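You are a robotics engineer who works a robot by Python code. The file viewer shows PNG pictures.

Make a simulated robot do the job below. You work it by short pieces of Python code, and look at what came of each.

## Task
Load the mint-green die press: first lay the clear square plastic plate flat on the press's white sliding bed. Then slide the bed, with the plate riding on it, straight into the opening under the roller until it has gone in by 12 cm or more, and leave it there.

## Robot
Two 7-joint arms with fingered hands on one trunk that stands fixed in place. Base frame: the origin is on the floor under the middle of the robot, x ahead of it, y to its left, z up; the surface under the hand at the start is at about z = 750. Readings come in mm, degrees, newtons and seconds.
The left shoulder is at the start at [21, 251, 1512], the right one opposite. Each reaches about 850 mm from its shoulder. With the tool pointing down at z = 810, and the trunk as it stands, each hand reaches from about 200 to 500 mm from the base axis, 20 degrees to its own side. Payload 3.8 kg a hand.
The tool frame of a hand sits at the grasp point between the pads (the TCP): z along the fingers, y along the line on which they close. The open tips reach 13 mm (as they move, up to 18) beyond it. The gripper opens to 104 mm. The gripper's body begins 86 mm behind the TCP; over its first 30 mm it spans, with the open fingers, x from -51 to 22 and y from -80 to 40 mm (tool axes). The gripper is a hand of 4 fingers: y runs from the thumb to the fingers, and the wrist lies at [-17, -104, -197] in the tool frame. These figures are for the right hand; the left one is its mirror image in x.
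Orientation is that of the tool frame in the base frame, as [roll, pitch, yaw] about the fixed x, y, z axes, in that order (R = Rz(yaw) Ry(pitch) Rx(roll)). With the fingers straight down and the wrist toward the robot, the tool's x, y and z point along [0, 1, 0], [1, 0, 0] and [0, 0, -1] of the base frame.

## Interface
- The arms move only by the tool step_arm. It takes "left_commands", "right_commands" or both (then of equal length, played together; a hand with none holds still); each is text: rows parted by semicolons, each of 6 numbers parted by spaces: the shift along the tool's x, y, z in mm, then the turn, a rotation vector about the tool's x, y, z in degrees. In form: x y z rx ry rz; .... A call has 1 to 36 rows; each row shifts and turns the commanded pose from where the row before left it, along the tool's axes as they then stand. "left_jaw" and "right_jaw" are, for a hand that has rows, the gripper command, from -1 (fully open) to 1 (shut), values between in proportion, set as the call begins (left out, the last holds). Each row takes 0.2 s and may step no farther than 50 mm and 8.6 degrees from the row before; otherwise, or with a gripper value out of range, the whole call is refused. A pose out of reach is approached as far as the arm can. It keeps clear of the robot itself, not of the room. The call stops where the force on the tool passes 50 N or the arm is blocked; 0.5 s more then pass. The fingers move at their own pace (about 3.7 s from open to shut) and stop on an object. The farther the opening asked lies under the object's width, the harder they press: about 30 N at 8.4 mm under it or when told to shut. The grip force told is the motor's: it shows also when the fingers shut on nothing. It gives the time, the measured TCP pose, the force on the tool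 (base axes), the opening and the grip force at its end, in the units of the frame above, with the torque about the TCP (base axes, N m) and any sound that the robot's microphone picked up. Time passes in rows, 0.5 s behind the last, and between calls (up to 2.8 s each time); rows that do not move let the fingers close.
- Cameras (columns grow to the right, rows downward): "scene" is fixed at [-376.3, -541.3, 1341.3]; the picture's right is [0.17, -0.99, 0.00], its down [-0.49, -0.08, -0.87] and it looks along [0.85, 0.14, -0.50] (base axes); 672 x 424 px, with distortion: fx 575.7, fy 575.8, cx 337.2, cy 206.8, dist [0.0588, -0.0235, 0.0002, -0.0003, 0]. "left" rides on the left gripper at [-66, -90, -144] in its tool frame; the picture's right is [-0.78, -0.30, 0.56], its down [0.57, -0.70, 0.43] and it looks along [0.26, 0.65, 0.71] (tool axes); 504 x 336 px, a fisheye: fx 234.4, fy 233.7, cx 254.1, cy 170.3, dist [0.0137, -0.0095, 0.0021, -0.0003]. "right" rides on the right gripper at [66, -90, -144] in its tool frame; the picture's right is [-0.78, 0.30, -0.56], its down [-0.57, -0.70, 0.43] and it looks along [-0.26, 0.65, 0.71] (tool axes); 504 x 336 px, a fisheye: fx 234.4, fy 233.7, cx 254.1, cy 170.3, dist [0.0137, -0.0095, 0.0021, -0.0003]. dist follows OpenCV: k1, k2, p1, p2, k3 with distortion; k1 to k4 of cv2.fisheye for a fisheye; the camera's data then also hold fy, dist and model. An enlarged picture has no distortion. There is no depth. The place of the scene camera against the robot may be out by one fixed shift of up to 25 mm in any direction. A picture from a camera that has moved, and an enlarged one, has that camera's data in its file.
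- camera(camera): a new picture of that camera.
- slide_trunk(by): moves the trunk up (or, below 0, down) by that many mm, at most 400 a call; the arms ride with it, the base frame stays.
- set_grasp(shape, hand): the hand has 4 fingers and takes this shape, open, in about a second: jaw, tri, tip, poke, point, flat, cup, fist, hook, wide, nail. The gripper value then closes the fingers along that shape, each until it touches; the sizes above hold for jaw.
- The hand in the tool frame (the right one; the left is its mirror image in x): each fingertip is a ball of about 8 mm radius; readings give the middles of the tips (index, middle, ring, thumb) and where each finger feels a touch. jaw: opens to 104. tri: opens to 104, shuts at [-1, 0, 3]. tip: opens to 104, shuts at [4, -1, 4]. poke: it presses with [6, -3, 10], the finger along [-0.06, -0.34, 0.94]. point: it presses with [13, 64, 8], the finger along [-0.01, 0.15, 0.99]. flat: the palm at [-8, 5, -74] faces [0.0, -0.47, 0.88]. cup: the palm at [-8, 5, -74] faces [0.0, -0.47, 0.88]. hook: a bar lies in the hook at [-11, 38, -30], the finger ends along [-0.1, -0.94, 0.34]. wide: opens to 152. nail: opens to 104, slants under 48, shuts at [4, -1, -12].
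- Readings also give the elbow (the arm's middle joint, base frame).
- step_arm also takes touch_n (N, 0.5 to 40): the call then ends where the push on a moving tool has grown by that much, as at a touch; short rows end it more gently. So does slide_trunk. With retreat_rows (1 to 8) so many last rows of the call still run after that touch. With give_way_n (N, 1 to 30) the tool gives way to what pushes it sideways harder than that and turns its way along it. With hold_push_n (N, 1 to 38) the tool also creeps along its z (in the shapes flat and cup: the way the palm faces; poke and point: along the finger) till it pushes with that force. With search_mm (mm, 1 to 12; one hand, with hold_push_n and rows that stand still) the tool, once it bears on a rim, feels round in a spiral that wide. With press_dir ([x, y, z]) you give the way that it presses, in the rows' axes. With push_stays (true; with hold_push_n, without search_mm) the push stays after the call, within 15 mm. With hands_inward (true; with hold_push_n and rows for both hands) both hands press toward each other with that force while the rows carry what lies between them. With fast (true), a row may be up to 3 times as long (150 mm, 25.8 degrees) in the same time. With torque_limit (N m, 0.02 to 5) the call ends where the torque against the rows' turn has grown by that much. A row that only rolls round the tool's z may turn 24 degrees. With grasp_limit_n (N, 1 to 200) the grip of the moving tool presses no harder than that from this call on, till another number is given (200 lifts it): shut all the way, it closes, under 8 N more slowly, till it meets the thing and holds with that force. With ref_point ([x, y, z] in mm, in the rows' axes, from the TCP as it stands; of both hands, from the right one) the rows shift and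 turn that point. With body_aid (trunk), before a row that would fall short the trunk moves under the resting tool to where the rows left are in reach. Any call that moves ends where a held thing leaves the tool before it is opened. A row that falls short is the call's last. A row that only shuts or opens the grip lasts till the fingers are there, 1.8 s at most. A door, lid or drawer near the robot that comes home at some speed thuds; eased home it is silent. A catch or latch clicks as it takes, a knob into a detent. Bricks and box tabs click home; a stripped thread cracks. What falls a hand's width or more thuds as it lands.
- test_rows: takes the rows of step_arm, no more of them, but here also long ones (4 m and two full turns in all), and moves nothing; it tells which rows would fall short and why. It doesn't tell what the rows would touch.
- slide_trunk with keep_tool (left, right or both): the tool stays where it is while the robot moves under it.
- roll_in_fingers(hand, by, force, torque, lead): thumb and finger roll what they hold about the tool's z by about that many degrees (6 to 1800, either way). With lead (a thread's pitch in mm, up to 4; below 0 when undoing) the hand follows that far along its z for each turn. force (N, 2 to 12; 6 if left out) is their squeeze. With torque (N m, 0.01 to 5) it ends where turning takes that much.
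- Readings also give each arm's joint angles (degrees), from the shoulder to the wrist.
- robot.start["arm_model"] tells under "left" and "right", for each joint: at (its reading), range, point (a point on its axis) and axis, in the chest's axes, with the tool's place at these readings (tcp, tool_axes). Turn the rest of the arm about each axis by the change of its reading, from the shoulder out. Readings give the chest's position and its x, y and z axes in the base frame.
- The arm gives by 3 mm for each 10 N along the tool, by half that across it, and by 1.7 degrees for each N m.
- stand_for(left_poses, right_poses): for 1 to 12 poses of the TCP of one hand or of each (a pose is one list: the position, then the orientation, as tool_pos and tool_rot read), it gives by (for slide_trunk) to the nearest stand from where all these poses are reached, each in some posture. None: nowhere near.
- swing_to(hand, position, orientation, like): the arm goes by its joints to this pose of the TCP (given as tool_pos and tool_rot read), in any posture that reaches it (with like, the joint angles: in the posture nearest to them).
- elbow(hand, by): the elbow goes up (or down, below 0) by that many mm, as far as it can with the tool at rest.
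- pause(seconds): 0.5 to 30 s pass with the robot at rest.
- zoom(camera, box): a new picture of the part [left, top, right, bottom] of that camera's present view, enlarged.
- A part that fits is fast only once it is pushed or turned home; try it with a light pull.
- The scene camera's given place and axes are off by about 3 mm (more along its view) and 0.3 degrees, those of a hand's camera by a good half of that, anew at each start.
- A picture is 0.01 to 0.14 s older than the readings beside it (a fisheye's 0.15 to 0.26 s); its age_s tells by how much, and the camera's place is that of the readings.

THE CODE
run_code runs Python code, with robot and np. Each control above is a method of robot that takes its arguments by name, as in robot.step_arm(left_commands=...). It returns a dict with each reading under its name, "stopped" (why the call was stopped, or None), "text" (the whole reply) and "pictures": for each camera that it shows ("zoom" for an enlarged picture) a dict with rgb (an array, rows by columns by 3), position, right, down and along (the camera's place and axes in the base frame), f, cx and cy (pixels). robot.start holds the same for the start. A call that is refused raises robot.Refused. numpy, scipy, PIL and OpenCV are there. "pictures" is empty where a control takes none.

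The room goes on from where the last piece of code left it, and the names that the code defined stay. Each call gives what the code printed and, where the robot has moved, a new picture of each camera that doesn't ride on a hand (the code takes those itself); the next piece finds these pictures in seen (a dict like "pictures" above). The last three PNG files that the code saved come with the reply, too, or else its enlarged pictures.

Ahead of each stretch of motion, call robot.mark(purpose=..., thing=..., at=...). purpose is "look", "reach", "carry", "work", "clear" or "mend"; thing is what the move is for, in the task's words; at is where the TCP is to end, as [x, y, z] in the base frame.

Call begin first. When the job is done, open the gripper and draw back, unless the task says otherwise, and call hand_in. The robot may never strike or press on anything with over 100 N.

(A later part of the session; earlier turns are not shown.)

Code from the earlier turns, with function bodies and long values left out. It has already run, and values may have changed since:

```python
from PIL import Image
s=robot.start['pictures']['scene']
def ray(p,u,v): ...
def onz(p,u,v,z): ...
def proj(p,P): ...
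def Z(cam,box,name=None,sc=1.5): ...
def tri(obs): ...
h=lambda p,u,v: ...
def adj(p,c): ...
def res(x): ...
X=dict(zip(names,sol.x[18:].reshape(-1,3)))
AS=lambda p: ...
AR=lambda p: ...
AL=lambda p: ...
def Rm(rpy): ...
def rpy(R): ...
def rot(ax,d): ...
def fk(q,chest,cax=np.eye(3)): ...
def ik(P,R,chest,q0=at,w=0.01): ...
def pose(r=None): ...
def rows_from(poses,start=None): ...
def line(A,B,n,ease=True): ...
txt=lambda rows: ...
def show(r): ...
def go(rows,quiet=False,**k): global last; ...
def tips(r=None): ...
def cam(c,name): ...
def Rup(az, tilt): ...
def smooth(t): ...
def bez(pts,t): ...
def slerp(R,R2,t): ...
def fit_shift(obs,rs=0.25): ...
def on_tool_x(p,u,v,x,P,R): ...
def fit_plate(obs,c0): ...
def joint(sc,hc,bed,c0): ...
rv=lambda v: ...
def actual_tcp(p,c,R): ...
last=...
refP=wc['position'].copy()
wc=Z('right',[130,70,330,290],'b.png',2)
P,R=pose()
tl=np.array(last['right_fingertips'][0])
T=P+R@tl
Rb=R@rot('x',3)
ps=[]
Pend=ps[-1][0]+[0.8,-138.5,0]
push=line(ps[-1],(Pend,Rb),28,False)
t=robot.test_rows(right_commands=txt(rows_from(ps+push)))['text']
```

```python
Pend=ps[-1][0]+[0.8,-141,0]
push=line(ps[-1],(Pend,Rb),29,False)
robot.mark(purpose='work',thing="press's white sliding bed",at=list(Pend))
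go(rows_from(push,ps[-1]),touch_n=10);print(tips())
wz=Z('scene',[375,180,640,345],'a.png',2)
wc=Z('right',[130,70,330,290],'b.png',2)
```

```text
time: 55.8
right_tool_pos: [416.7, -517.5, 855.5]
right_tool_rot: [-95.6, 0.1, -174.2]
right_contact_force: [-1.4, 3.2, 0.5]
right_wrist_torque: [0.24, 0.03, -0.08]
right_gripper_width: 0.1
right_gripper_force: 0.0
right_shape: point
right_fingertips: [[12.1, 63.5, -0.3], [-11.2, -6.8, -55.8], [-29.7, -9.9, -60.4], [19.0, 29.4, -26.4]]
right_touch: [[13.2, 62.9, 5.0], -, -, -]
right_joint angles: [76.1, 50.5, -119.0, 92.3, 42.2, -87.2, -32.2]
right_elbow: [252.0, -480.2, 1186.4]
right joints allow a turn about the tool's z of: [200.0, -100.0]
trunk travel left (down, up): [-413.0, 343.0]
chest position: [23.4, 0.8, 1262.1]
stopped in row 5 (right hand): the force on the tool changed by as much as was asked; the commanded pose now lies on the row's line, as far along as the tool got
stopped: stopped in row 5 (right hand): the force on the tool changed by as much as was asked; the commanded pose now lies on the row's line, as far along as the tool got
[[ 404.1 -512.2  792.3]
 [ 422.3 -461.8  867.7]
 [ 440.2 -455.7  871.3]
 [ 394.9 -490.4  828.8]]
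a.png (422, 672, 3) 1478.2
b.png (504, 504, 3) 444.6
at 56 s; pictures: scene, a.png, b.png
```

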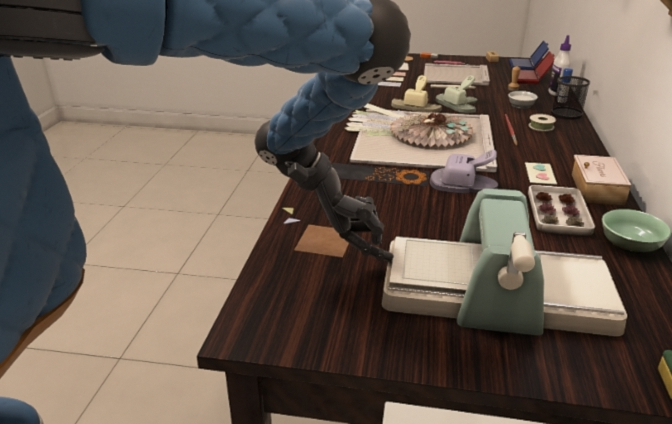

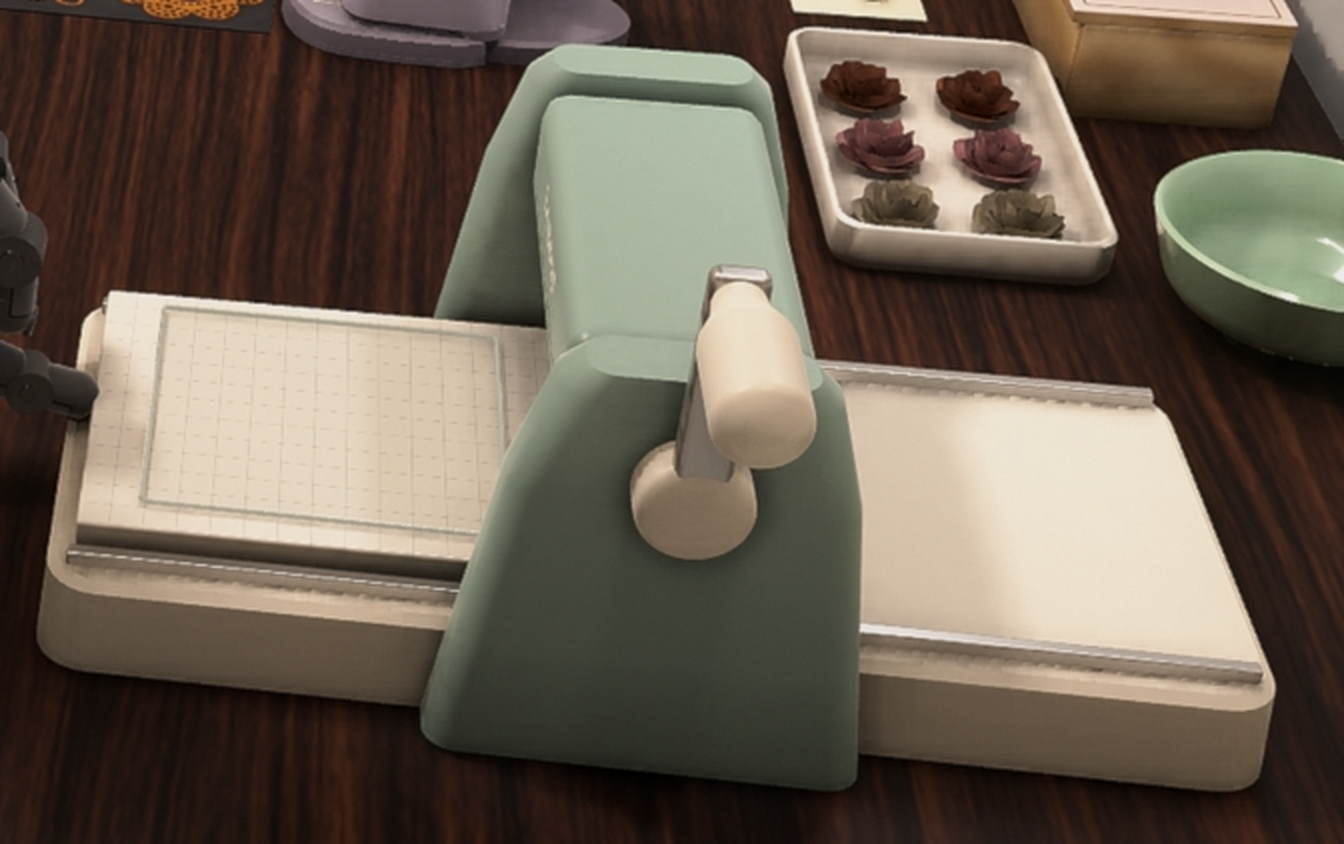

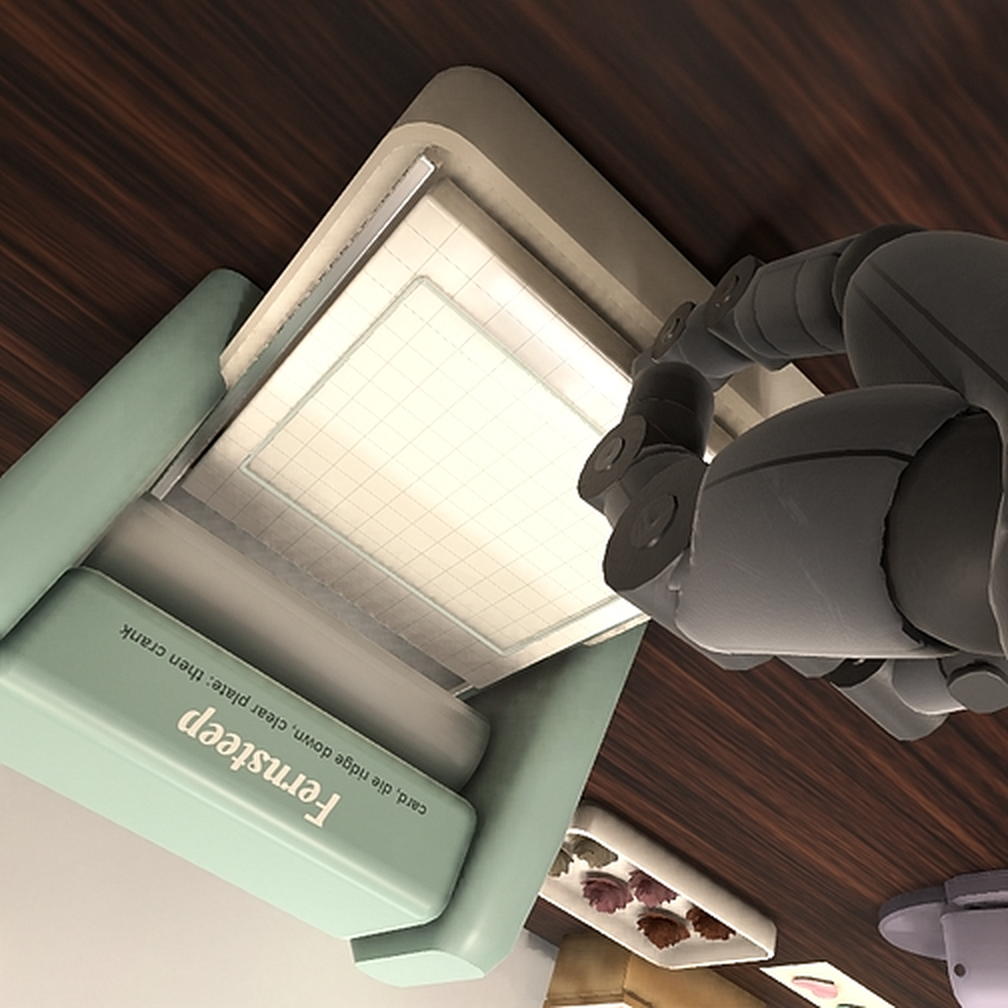

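```python
v1=Z('scene',[365,225,435,269],'a.png',2)
v2=Z('right',[135,195,245,285],'b.png',2)
v3=Z('left',[440,0,504,60],'c.png',2)
```

```text
a.png (422, 672, 3) 5527.1
b.png (504, 504, 3) 883.6
c.png (504, 504, 3) 341.4
at 56 s; pictures: a.png, b.png, c.png
```

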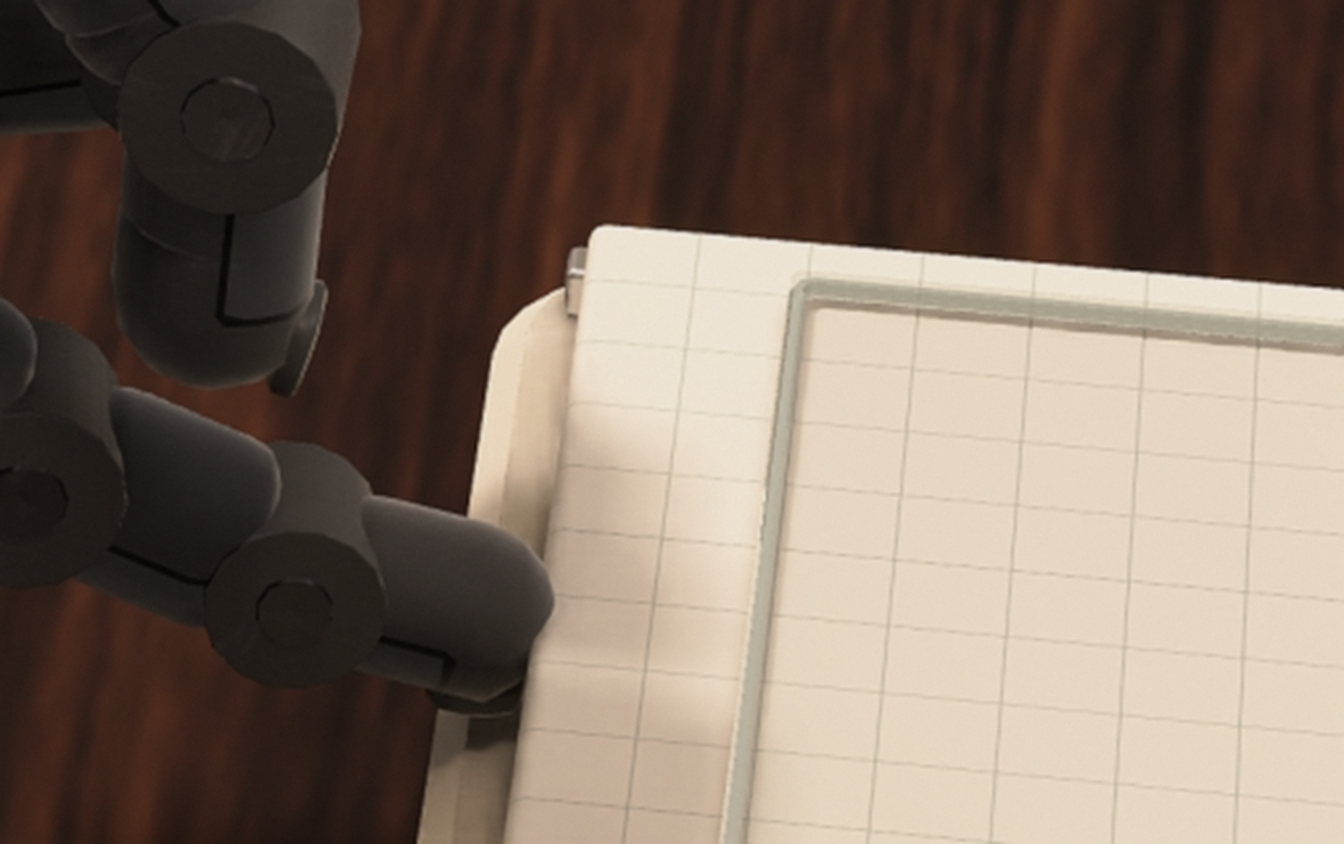

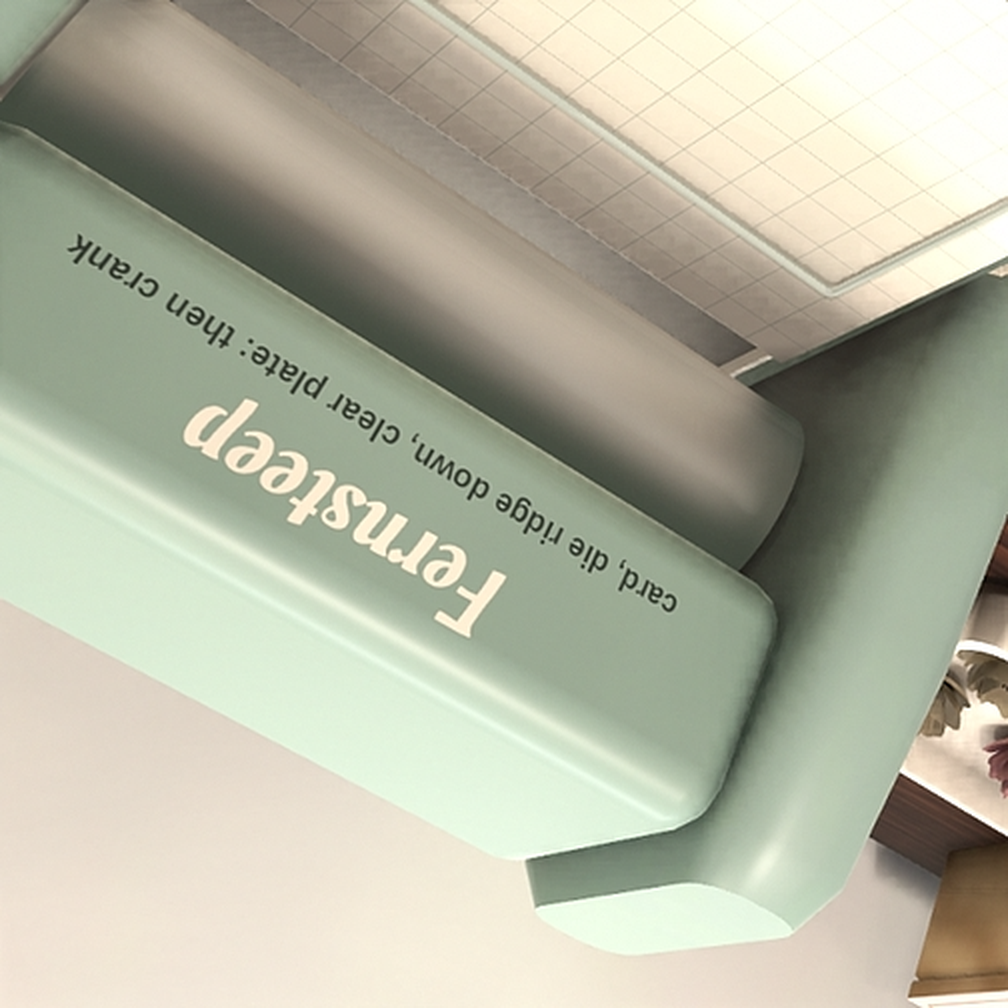

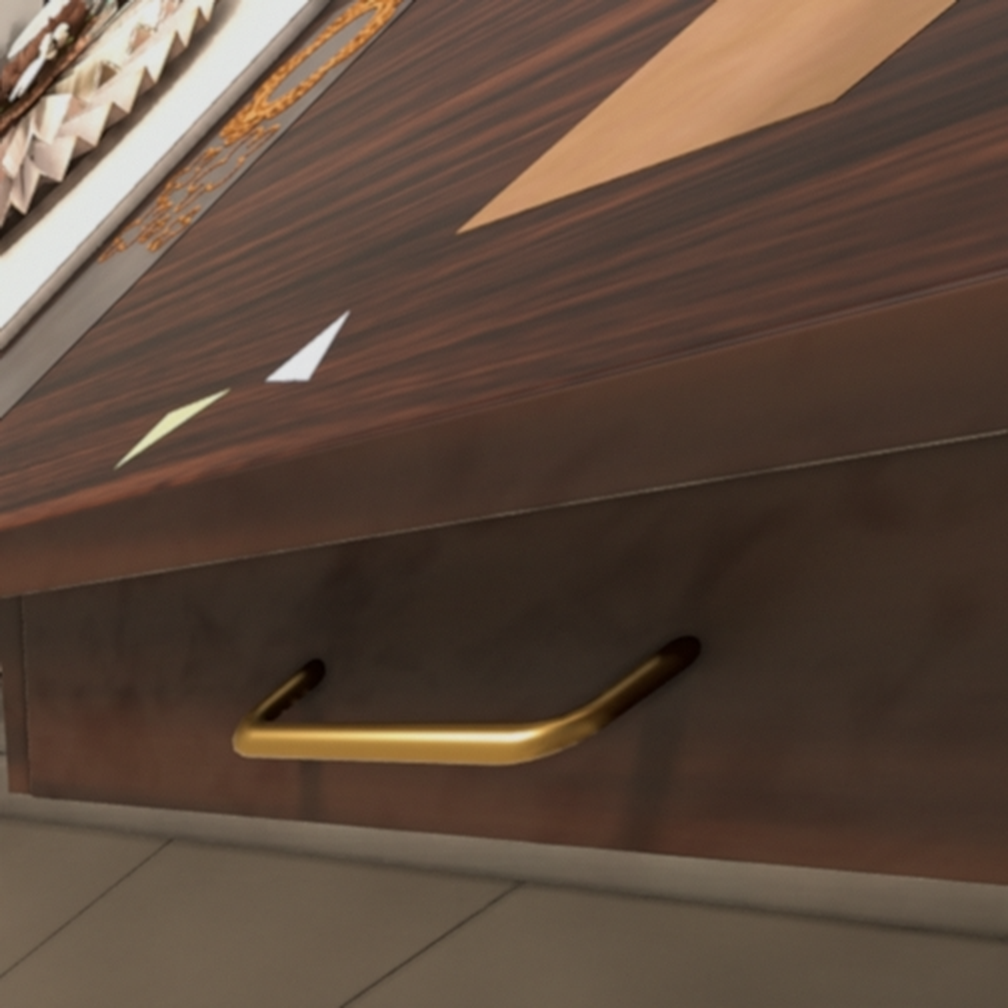

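```python
P,R=pose()
go(rows_from(line((P,R),(P+[0.2,-32,1.2],R),10,False)),touch_n=22);print(tips())
v1=Z('scene',[365,225,435,269],'a.png',2)
wz=Z('scene',[375,180,640,345],'b.png',2)
```

```text
time: 58.3
right_tool_pos: [416.4, -543.0, 856.1]
right_tool_rot: [-96.2, 0.0, -173.8]
right_contact_force: [-1.5, 9.9, 0.5]
right_wrist_torque: [0.64, 0.1, -0.15]
right_gripper_width: 0.1
right_gripper_force: 0.0
right_shape: point
right_fingertips: [[13.2, 63.2, -0.5], [-11.2, -6.8, -55.8], [-29.7, -9.9, -60.4], [19.0, 29.4, -26.4]]
right_touch: [[14.9, 64.9, 5.5], -, -, -]
right_joint angles: [76.3, 53.6, -119.0, 91.1, 41.1, -83.6, -35.2]
right_elbow: [237.7, -495.6, 1186.0]
right joints allow a turn about the tool's z of: [200.0, -90.0]
trunk travel left (down, up): [-413.0, 343.0]
chest position: [23.4, 0.6, 1262.4]
stopped: None
[[ 402.5 -537.1  793.3]
 [ 421.6 -487.4  868.9]
 [ 439.6 -481.2  872.5]
 [ 394.3 -515.8  829.7]]
a.png (422, 672, 3) 5527.1
b.png (422, 672, 3) 1478.2
at 58 s; pictures: scene, a.png, b.png
```

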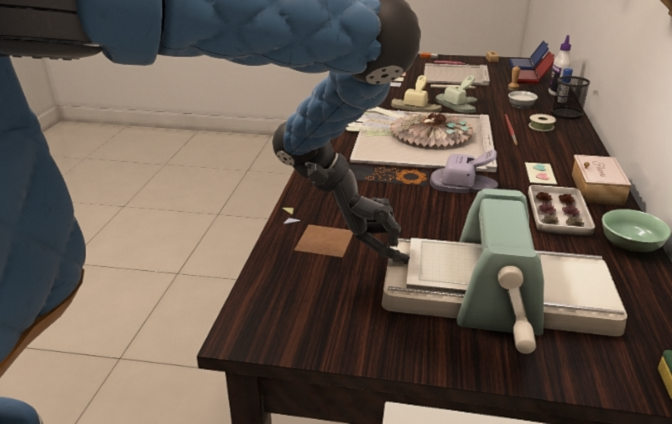

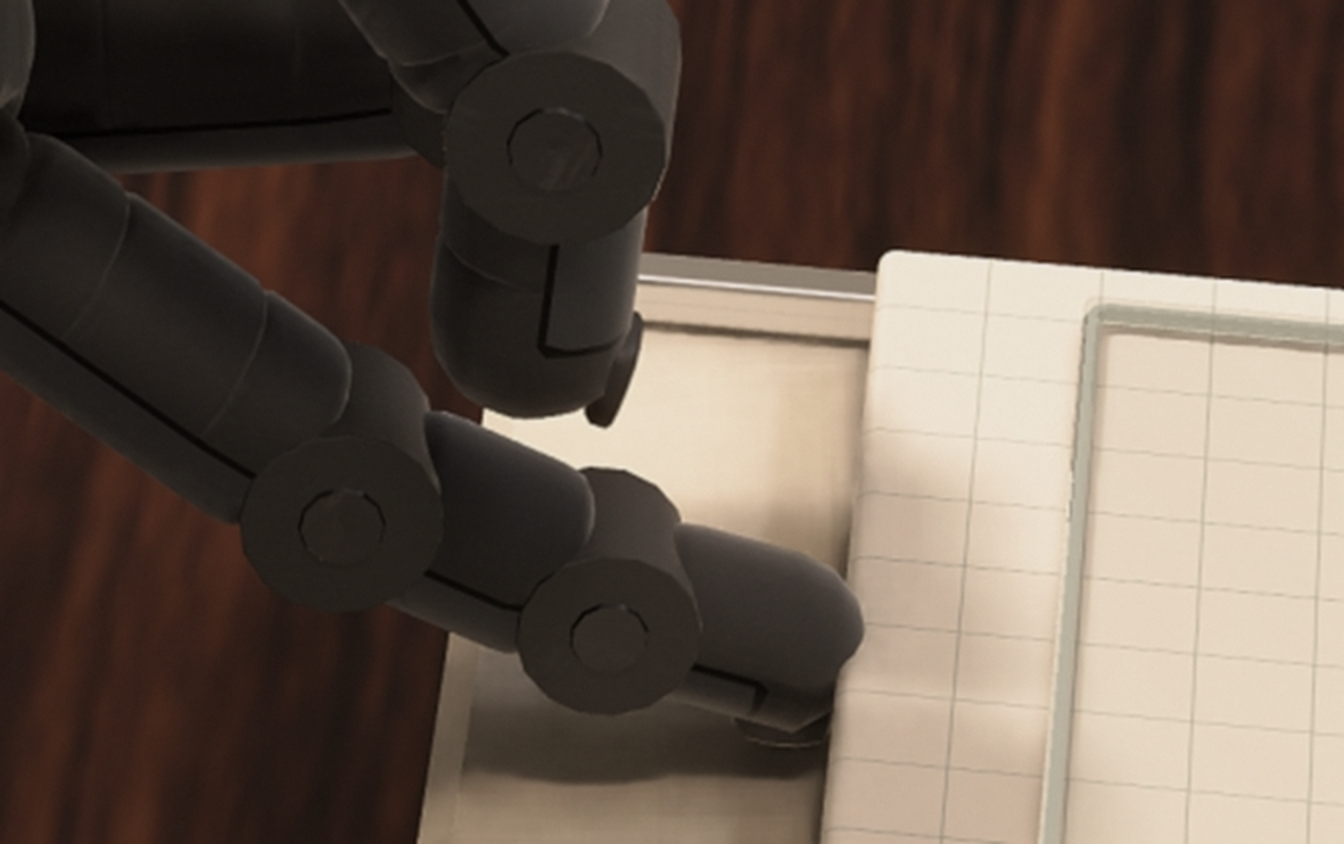

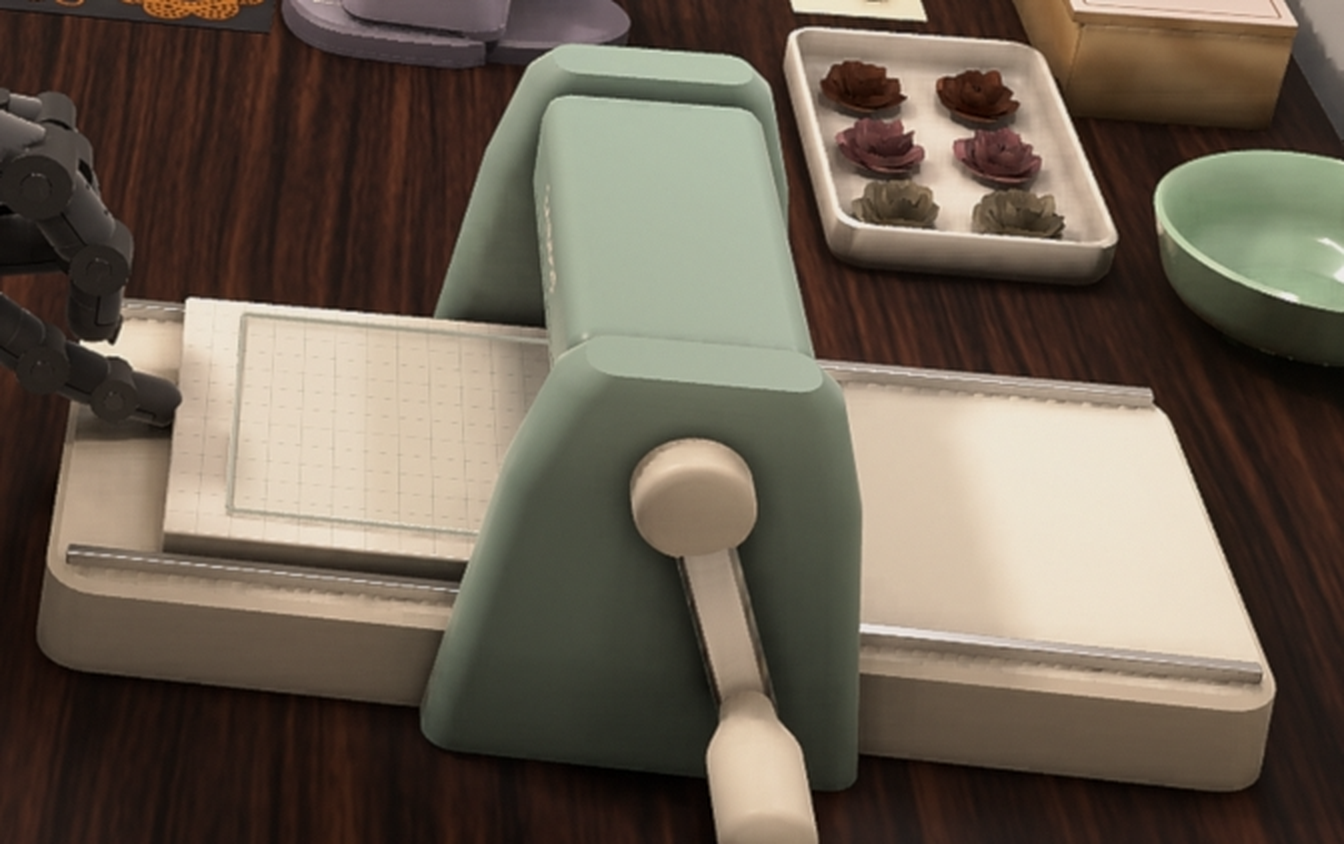

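```python
print([onz(*h(AS(wz),*uv),794.2) for uv in [(187,297),(164,534)]])
P,R=pose();Rc=R@rot('x',1.0)   # the load tips the measured pose by about a degree
go(rows_from(line((P,Rc),(P+[0.7,-109,0],Rc),27,False),(P,Rc)),touch_n=18);print(tips())
wz=Z('scene',[375,180,640,345],'a.png',2)
wc=Z('right',[100,70,330,290],'b.png',2)
```

```text
[array([ 469.6, -543.7,  794.2]), array([ 338.9, -544.1,  794.2])]
time: 64.2
right_tool_pos: [416.4, -654.6, 855.5]
right_tool_rot: [-96.5, 0.0, -173.9]
right_contact_force: [-0.6, 8.4, -4.1]
right_wrist_torque: [0.57, -0.02, -0.14]
right_gripper_width: 96.1
right_gripper_force: 0.3
right_shape: point
right_fingertips: [[13.2, 60.5, 0.0], [-11.2, -6.8, -55.8], [-29.7, -9.9, -60.4], [19.0, 29.4, -26.4]]
right_touch: [[16.2, 64.8, 6.6], -, -, -]
right_joint angles: [76.5, 60.7, -120.6, 79.7, 40.4, -69.1, -45.7]
right_elbow: [208.8, -522.6, 1197.9]
right joints allow a turn about the tool's z of: [170.0, -70.0]
trunk travel left (down, up): [-413.0, 343.0]
chest position: [23.0, -1.0, 1264.0]
stopped: None
[[ 402.5 -649.2  795.4]
 [ 421.7 -599.   868.6]
 [ 439.7 -592.9  872.2]
 [ 394.4 -627.2  829.3]]
a.png (422, 672, 3) 1478.2
b.png (504, 504, 3) 410.0
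at 65 s; pictures: scene, a.png, b.png
```

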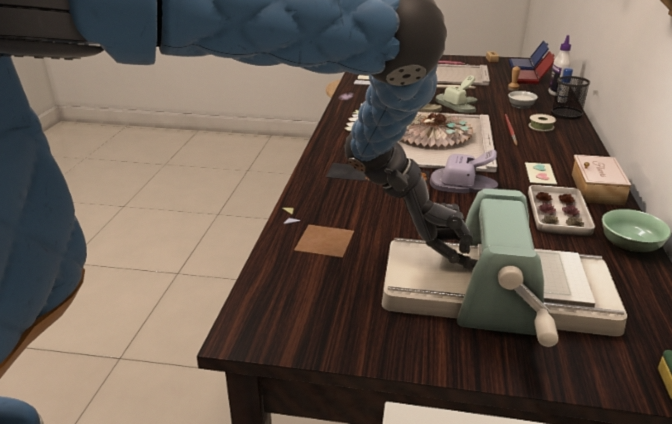

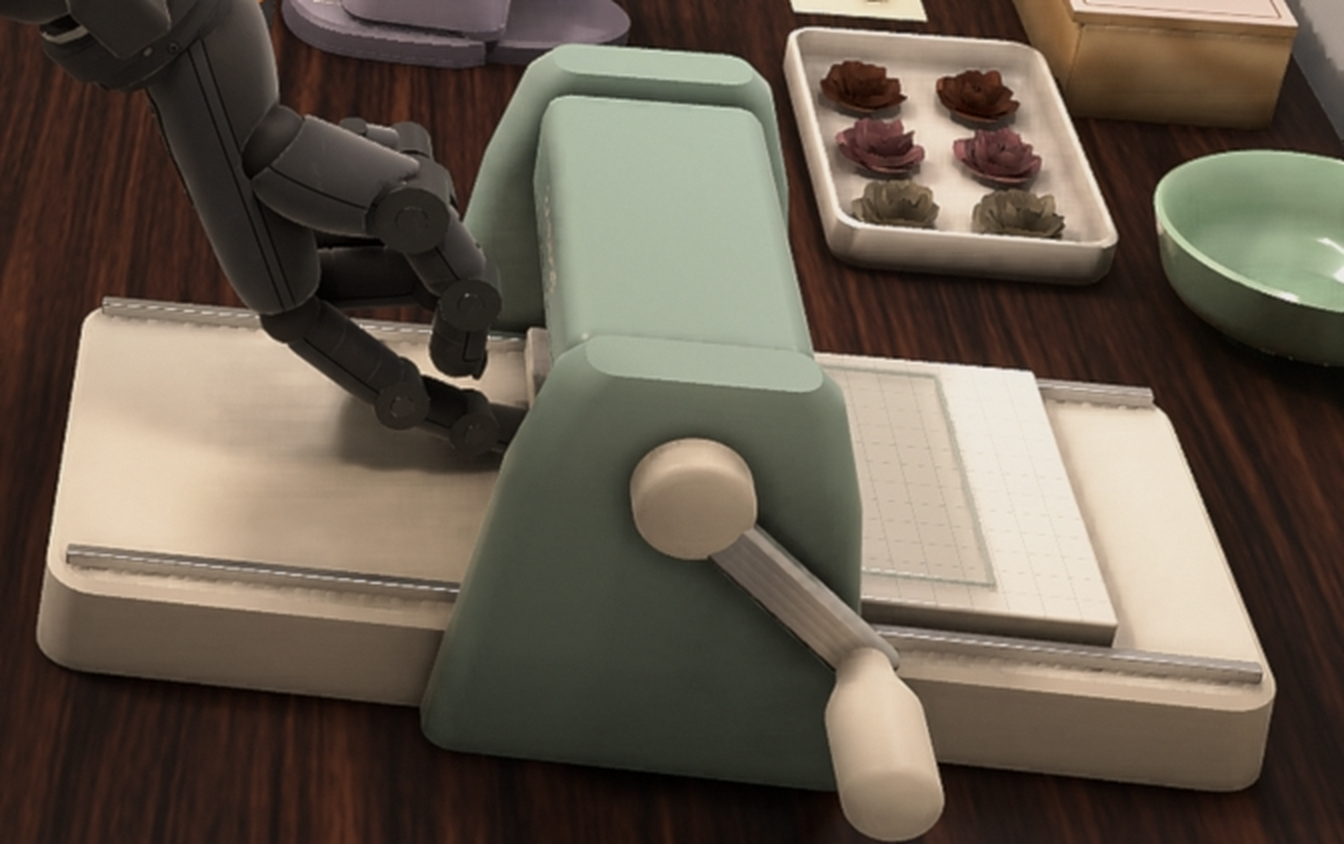

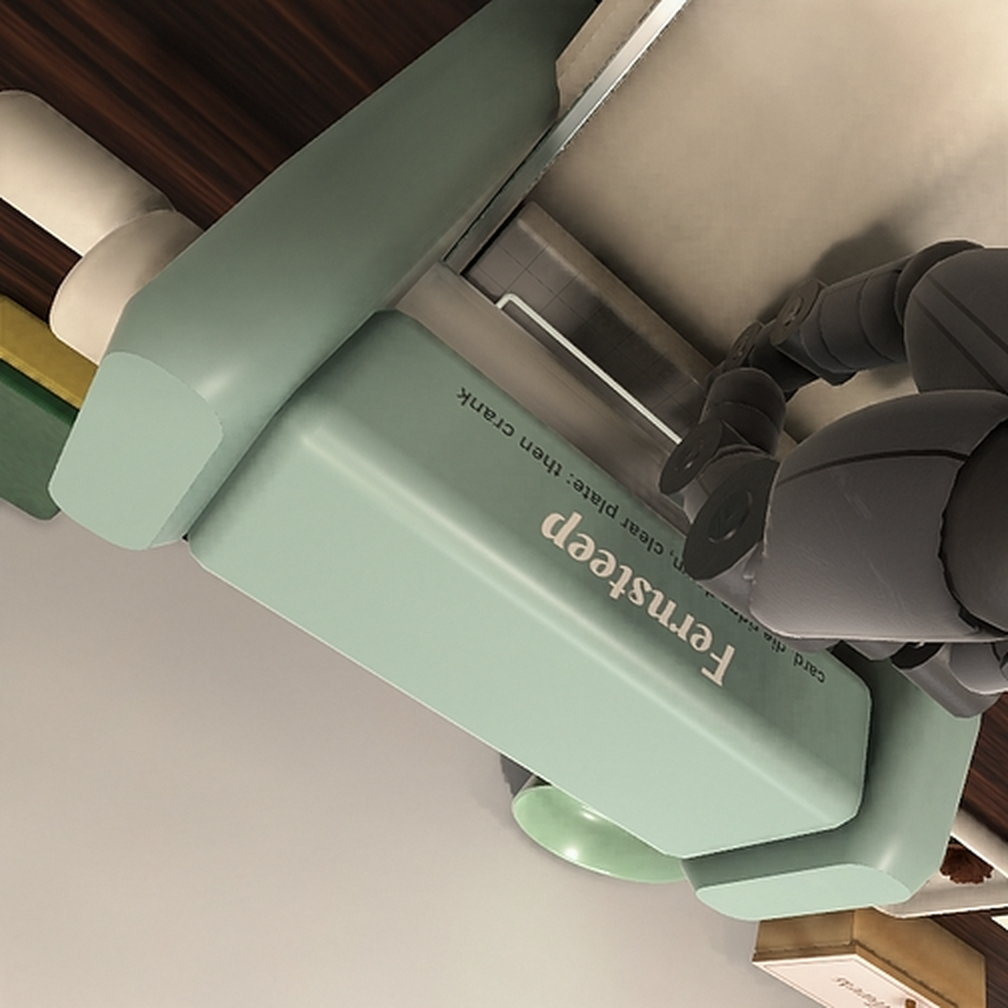

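```python
b=onz(*h(AS(wz),528,327),794.2);print(b,'travel',X['Bfar'][1]-b[1],'front',onz(*h(AS(wz),1032,372),794.2))
if X['Bfar'][1]-b[1]>128:
    P,R=pose();Pe=P+[-5,205,55]
    N=12;ps=[(bez([P,P+[0,90,4],Pe],smooth(i/N)),R) for i in range(1,N+1)]
    t=robot.test_rows(right_commands=txt(rows_from(ps)))['text'];print(t)
    if t.startswith('every'):
        robot.mark(purpose='clear',thing="press's white sliding bed",at=list(Pe))
        go(rows_from(ps),quiet=True);print(last['stopped'])
        last=robot.set_grasp(shape='jaw',hand='right');show(last)
wz=Z('scene',[375,180,640,345],'a.png',2)
wc=Z('right',[130,170,290,320],'b.png',2)
now=robot.camera(camera='scene')['pictures']['scene']
Image.fromarray(np.vstack([s['rgb'],now['rgb']])).save('c.png')
```

```text
[ 469.8 -655.9  794.2] travel 138.27138411838462 front [ 469.7 -815.3  794.2]
every row is in reach
right fingertips at the last pose, as now bent (base frame): [[399.0, -451.0, 848.0], [417.0, -397.0, 921.0], [436.0, -391.0, 924.0], [391.0, -427.0, 881.0]]
None
time: 68.5
right_tool_pos: [414.2, -453.3, 908.5]
right_tool_rot: [-94.9, 0.0, -173.8]
right_contact_force: [0.2, 0.7, 0.6]
right_wrist_torque: [-0.01, -0.02, 0.01]
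right_gripper_width: 94.9
right_gripper_force: 0.1
right_shape: jaw
right_fingertips: [[11.5, 55.6, 3.9], [-10.8, 55.7, 3.8], [-34.9, 49.6, 2.6], [1.6, -55.2, 2.7]]
right_joint angles: [80.6, 47.6, -116.4, 102.8, 46.7, -99.9, -28.3]
right_elbow: [269.6, -472.1, 1196.2]
trunk travel left (down, up): [-413.0, 343.0]
chest position: [24.0, -0.1, 1261.3]
stopped: None
a.png (422, 672, 3) 1478.2
b.png (504, 504, 3) 579.0
at 70 s; pictures: scene, a.png, b.png, c.png
```

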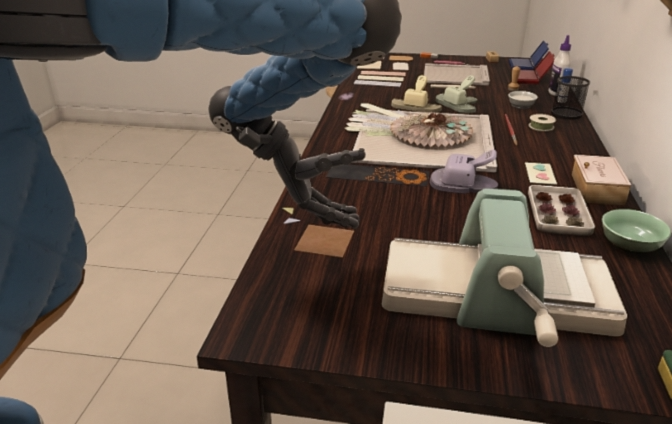

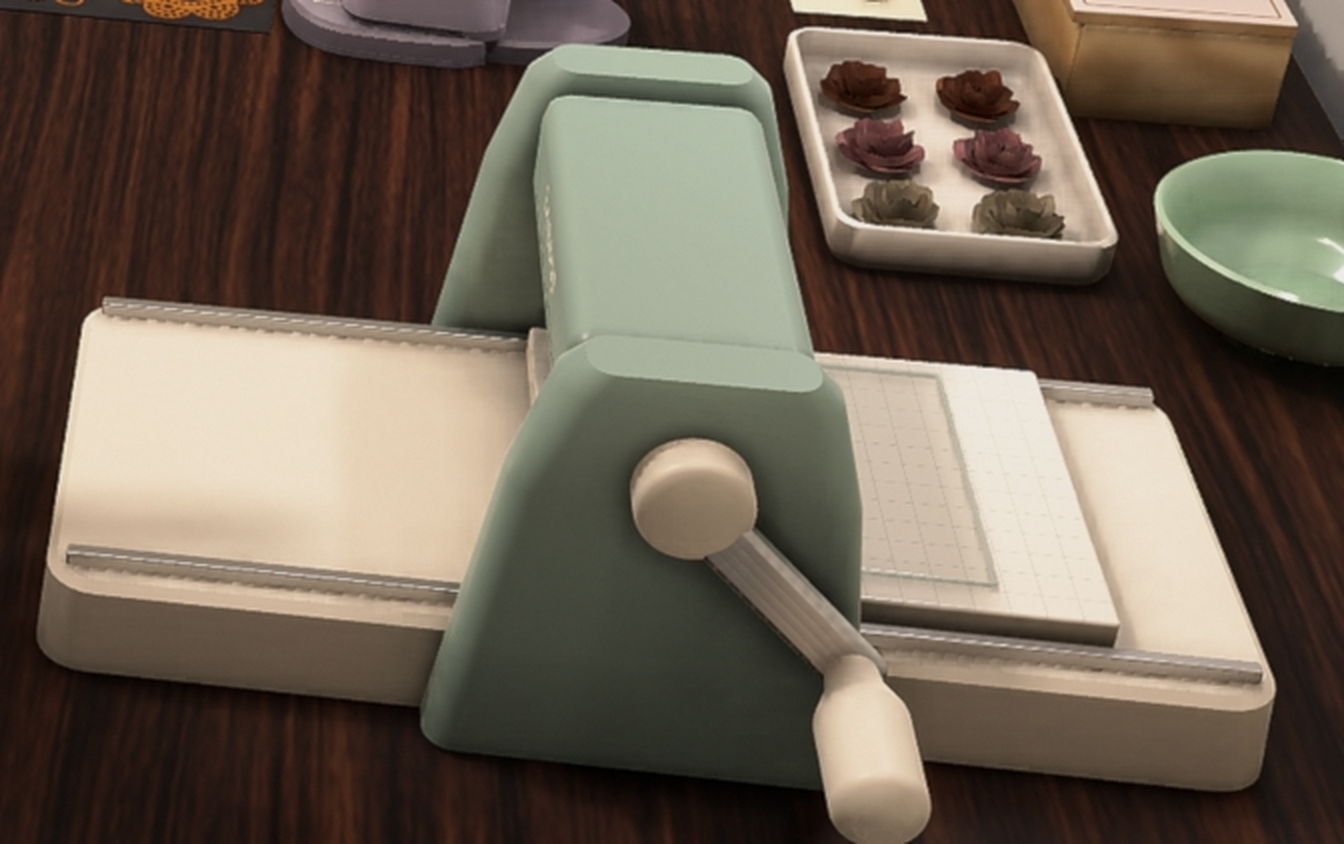

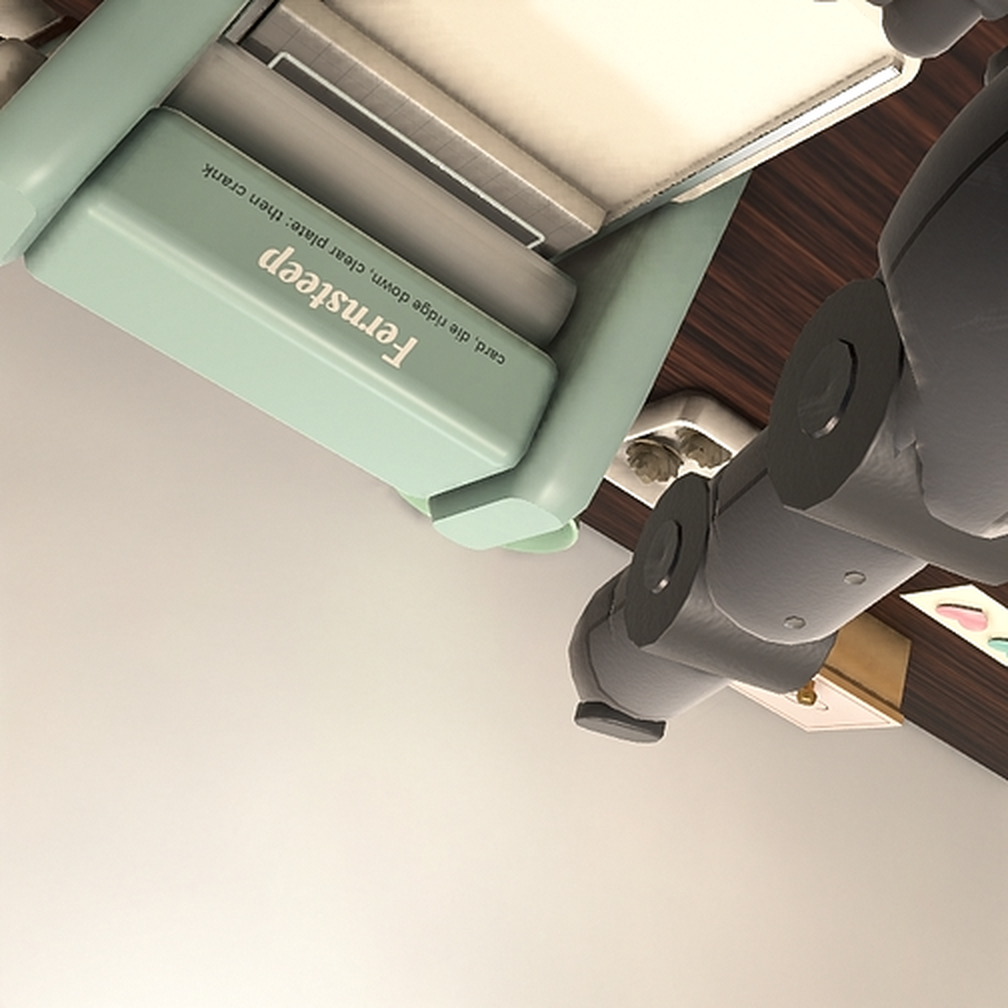

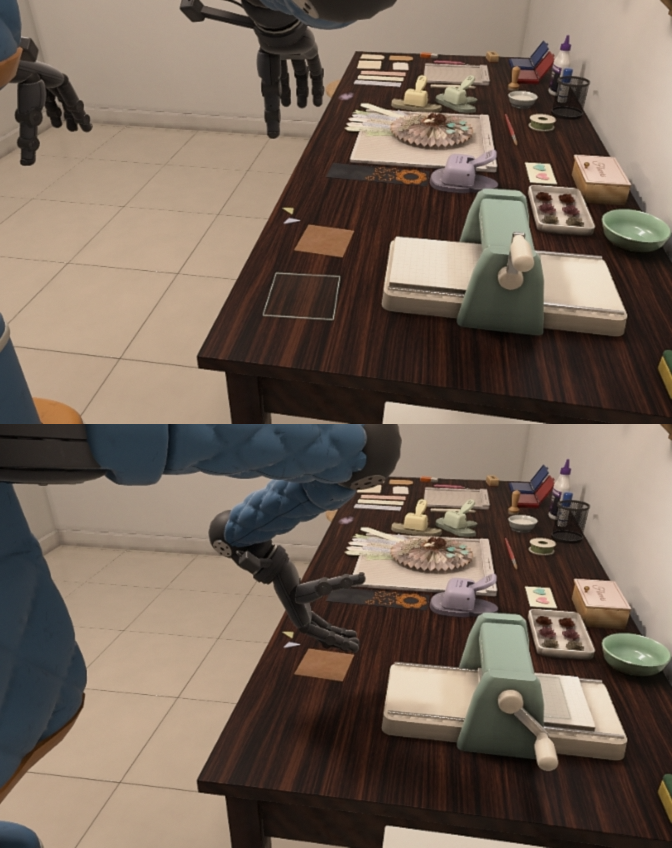

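Request:
hand_in()

```text
Handed in.
```

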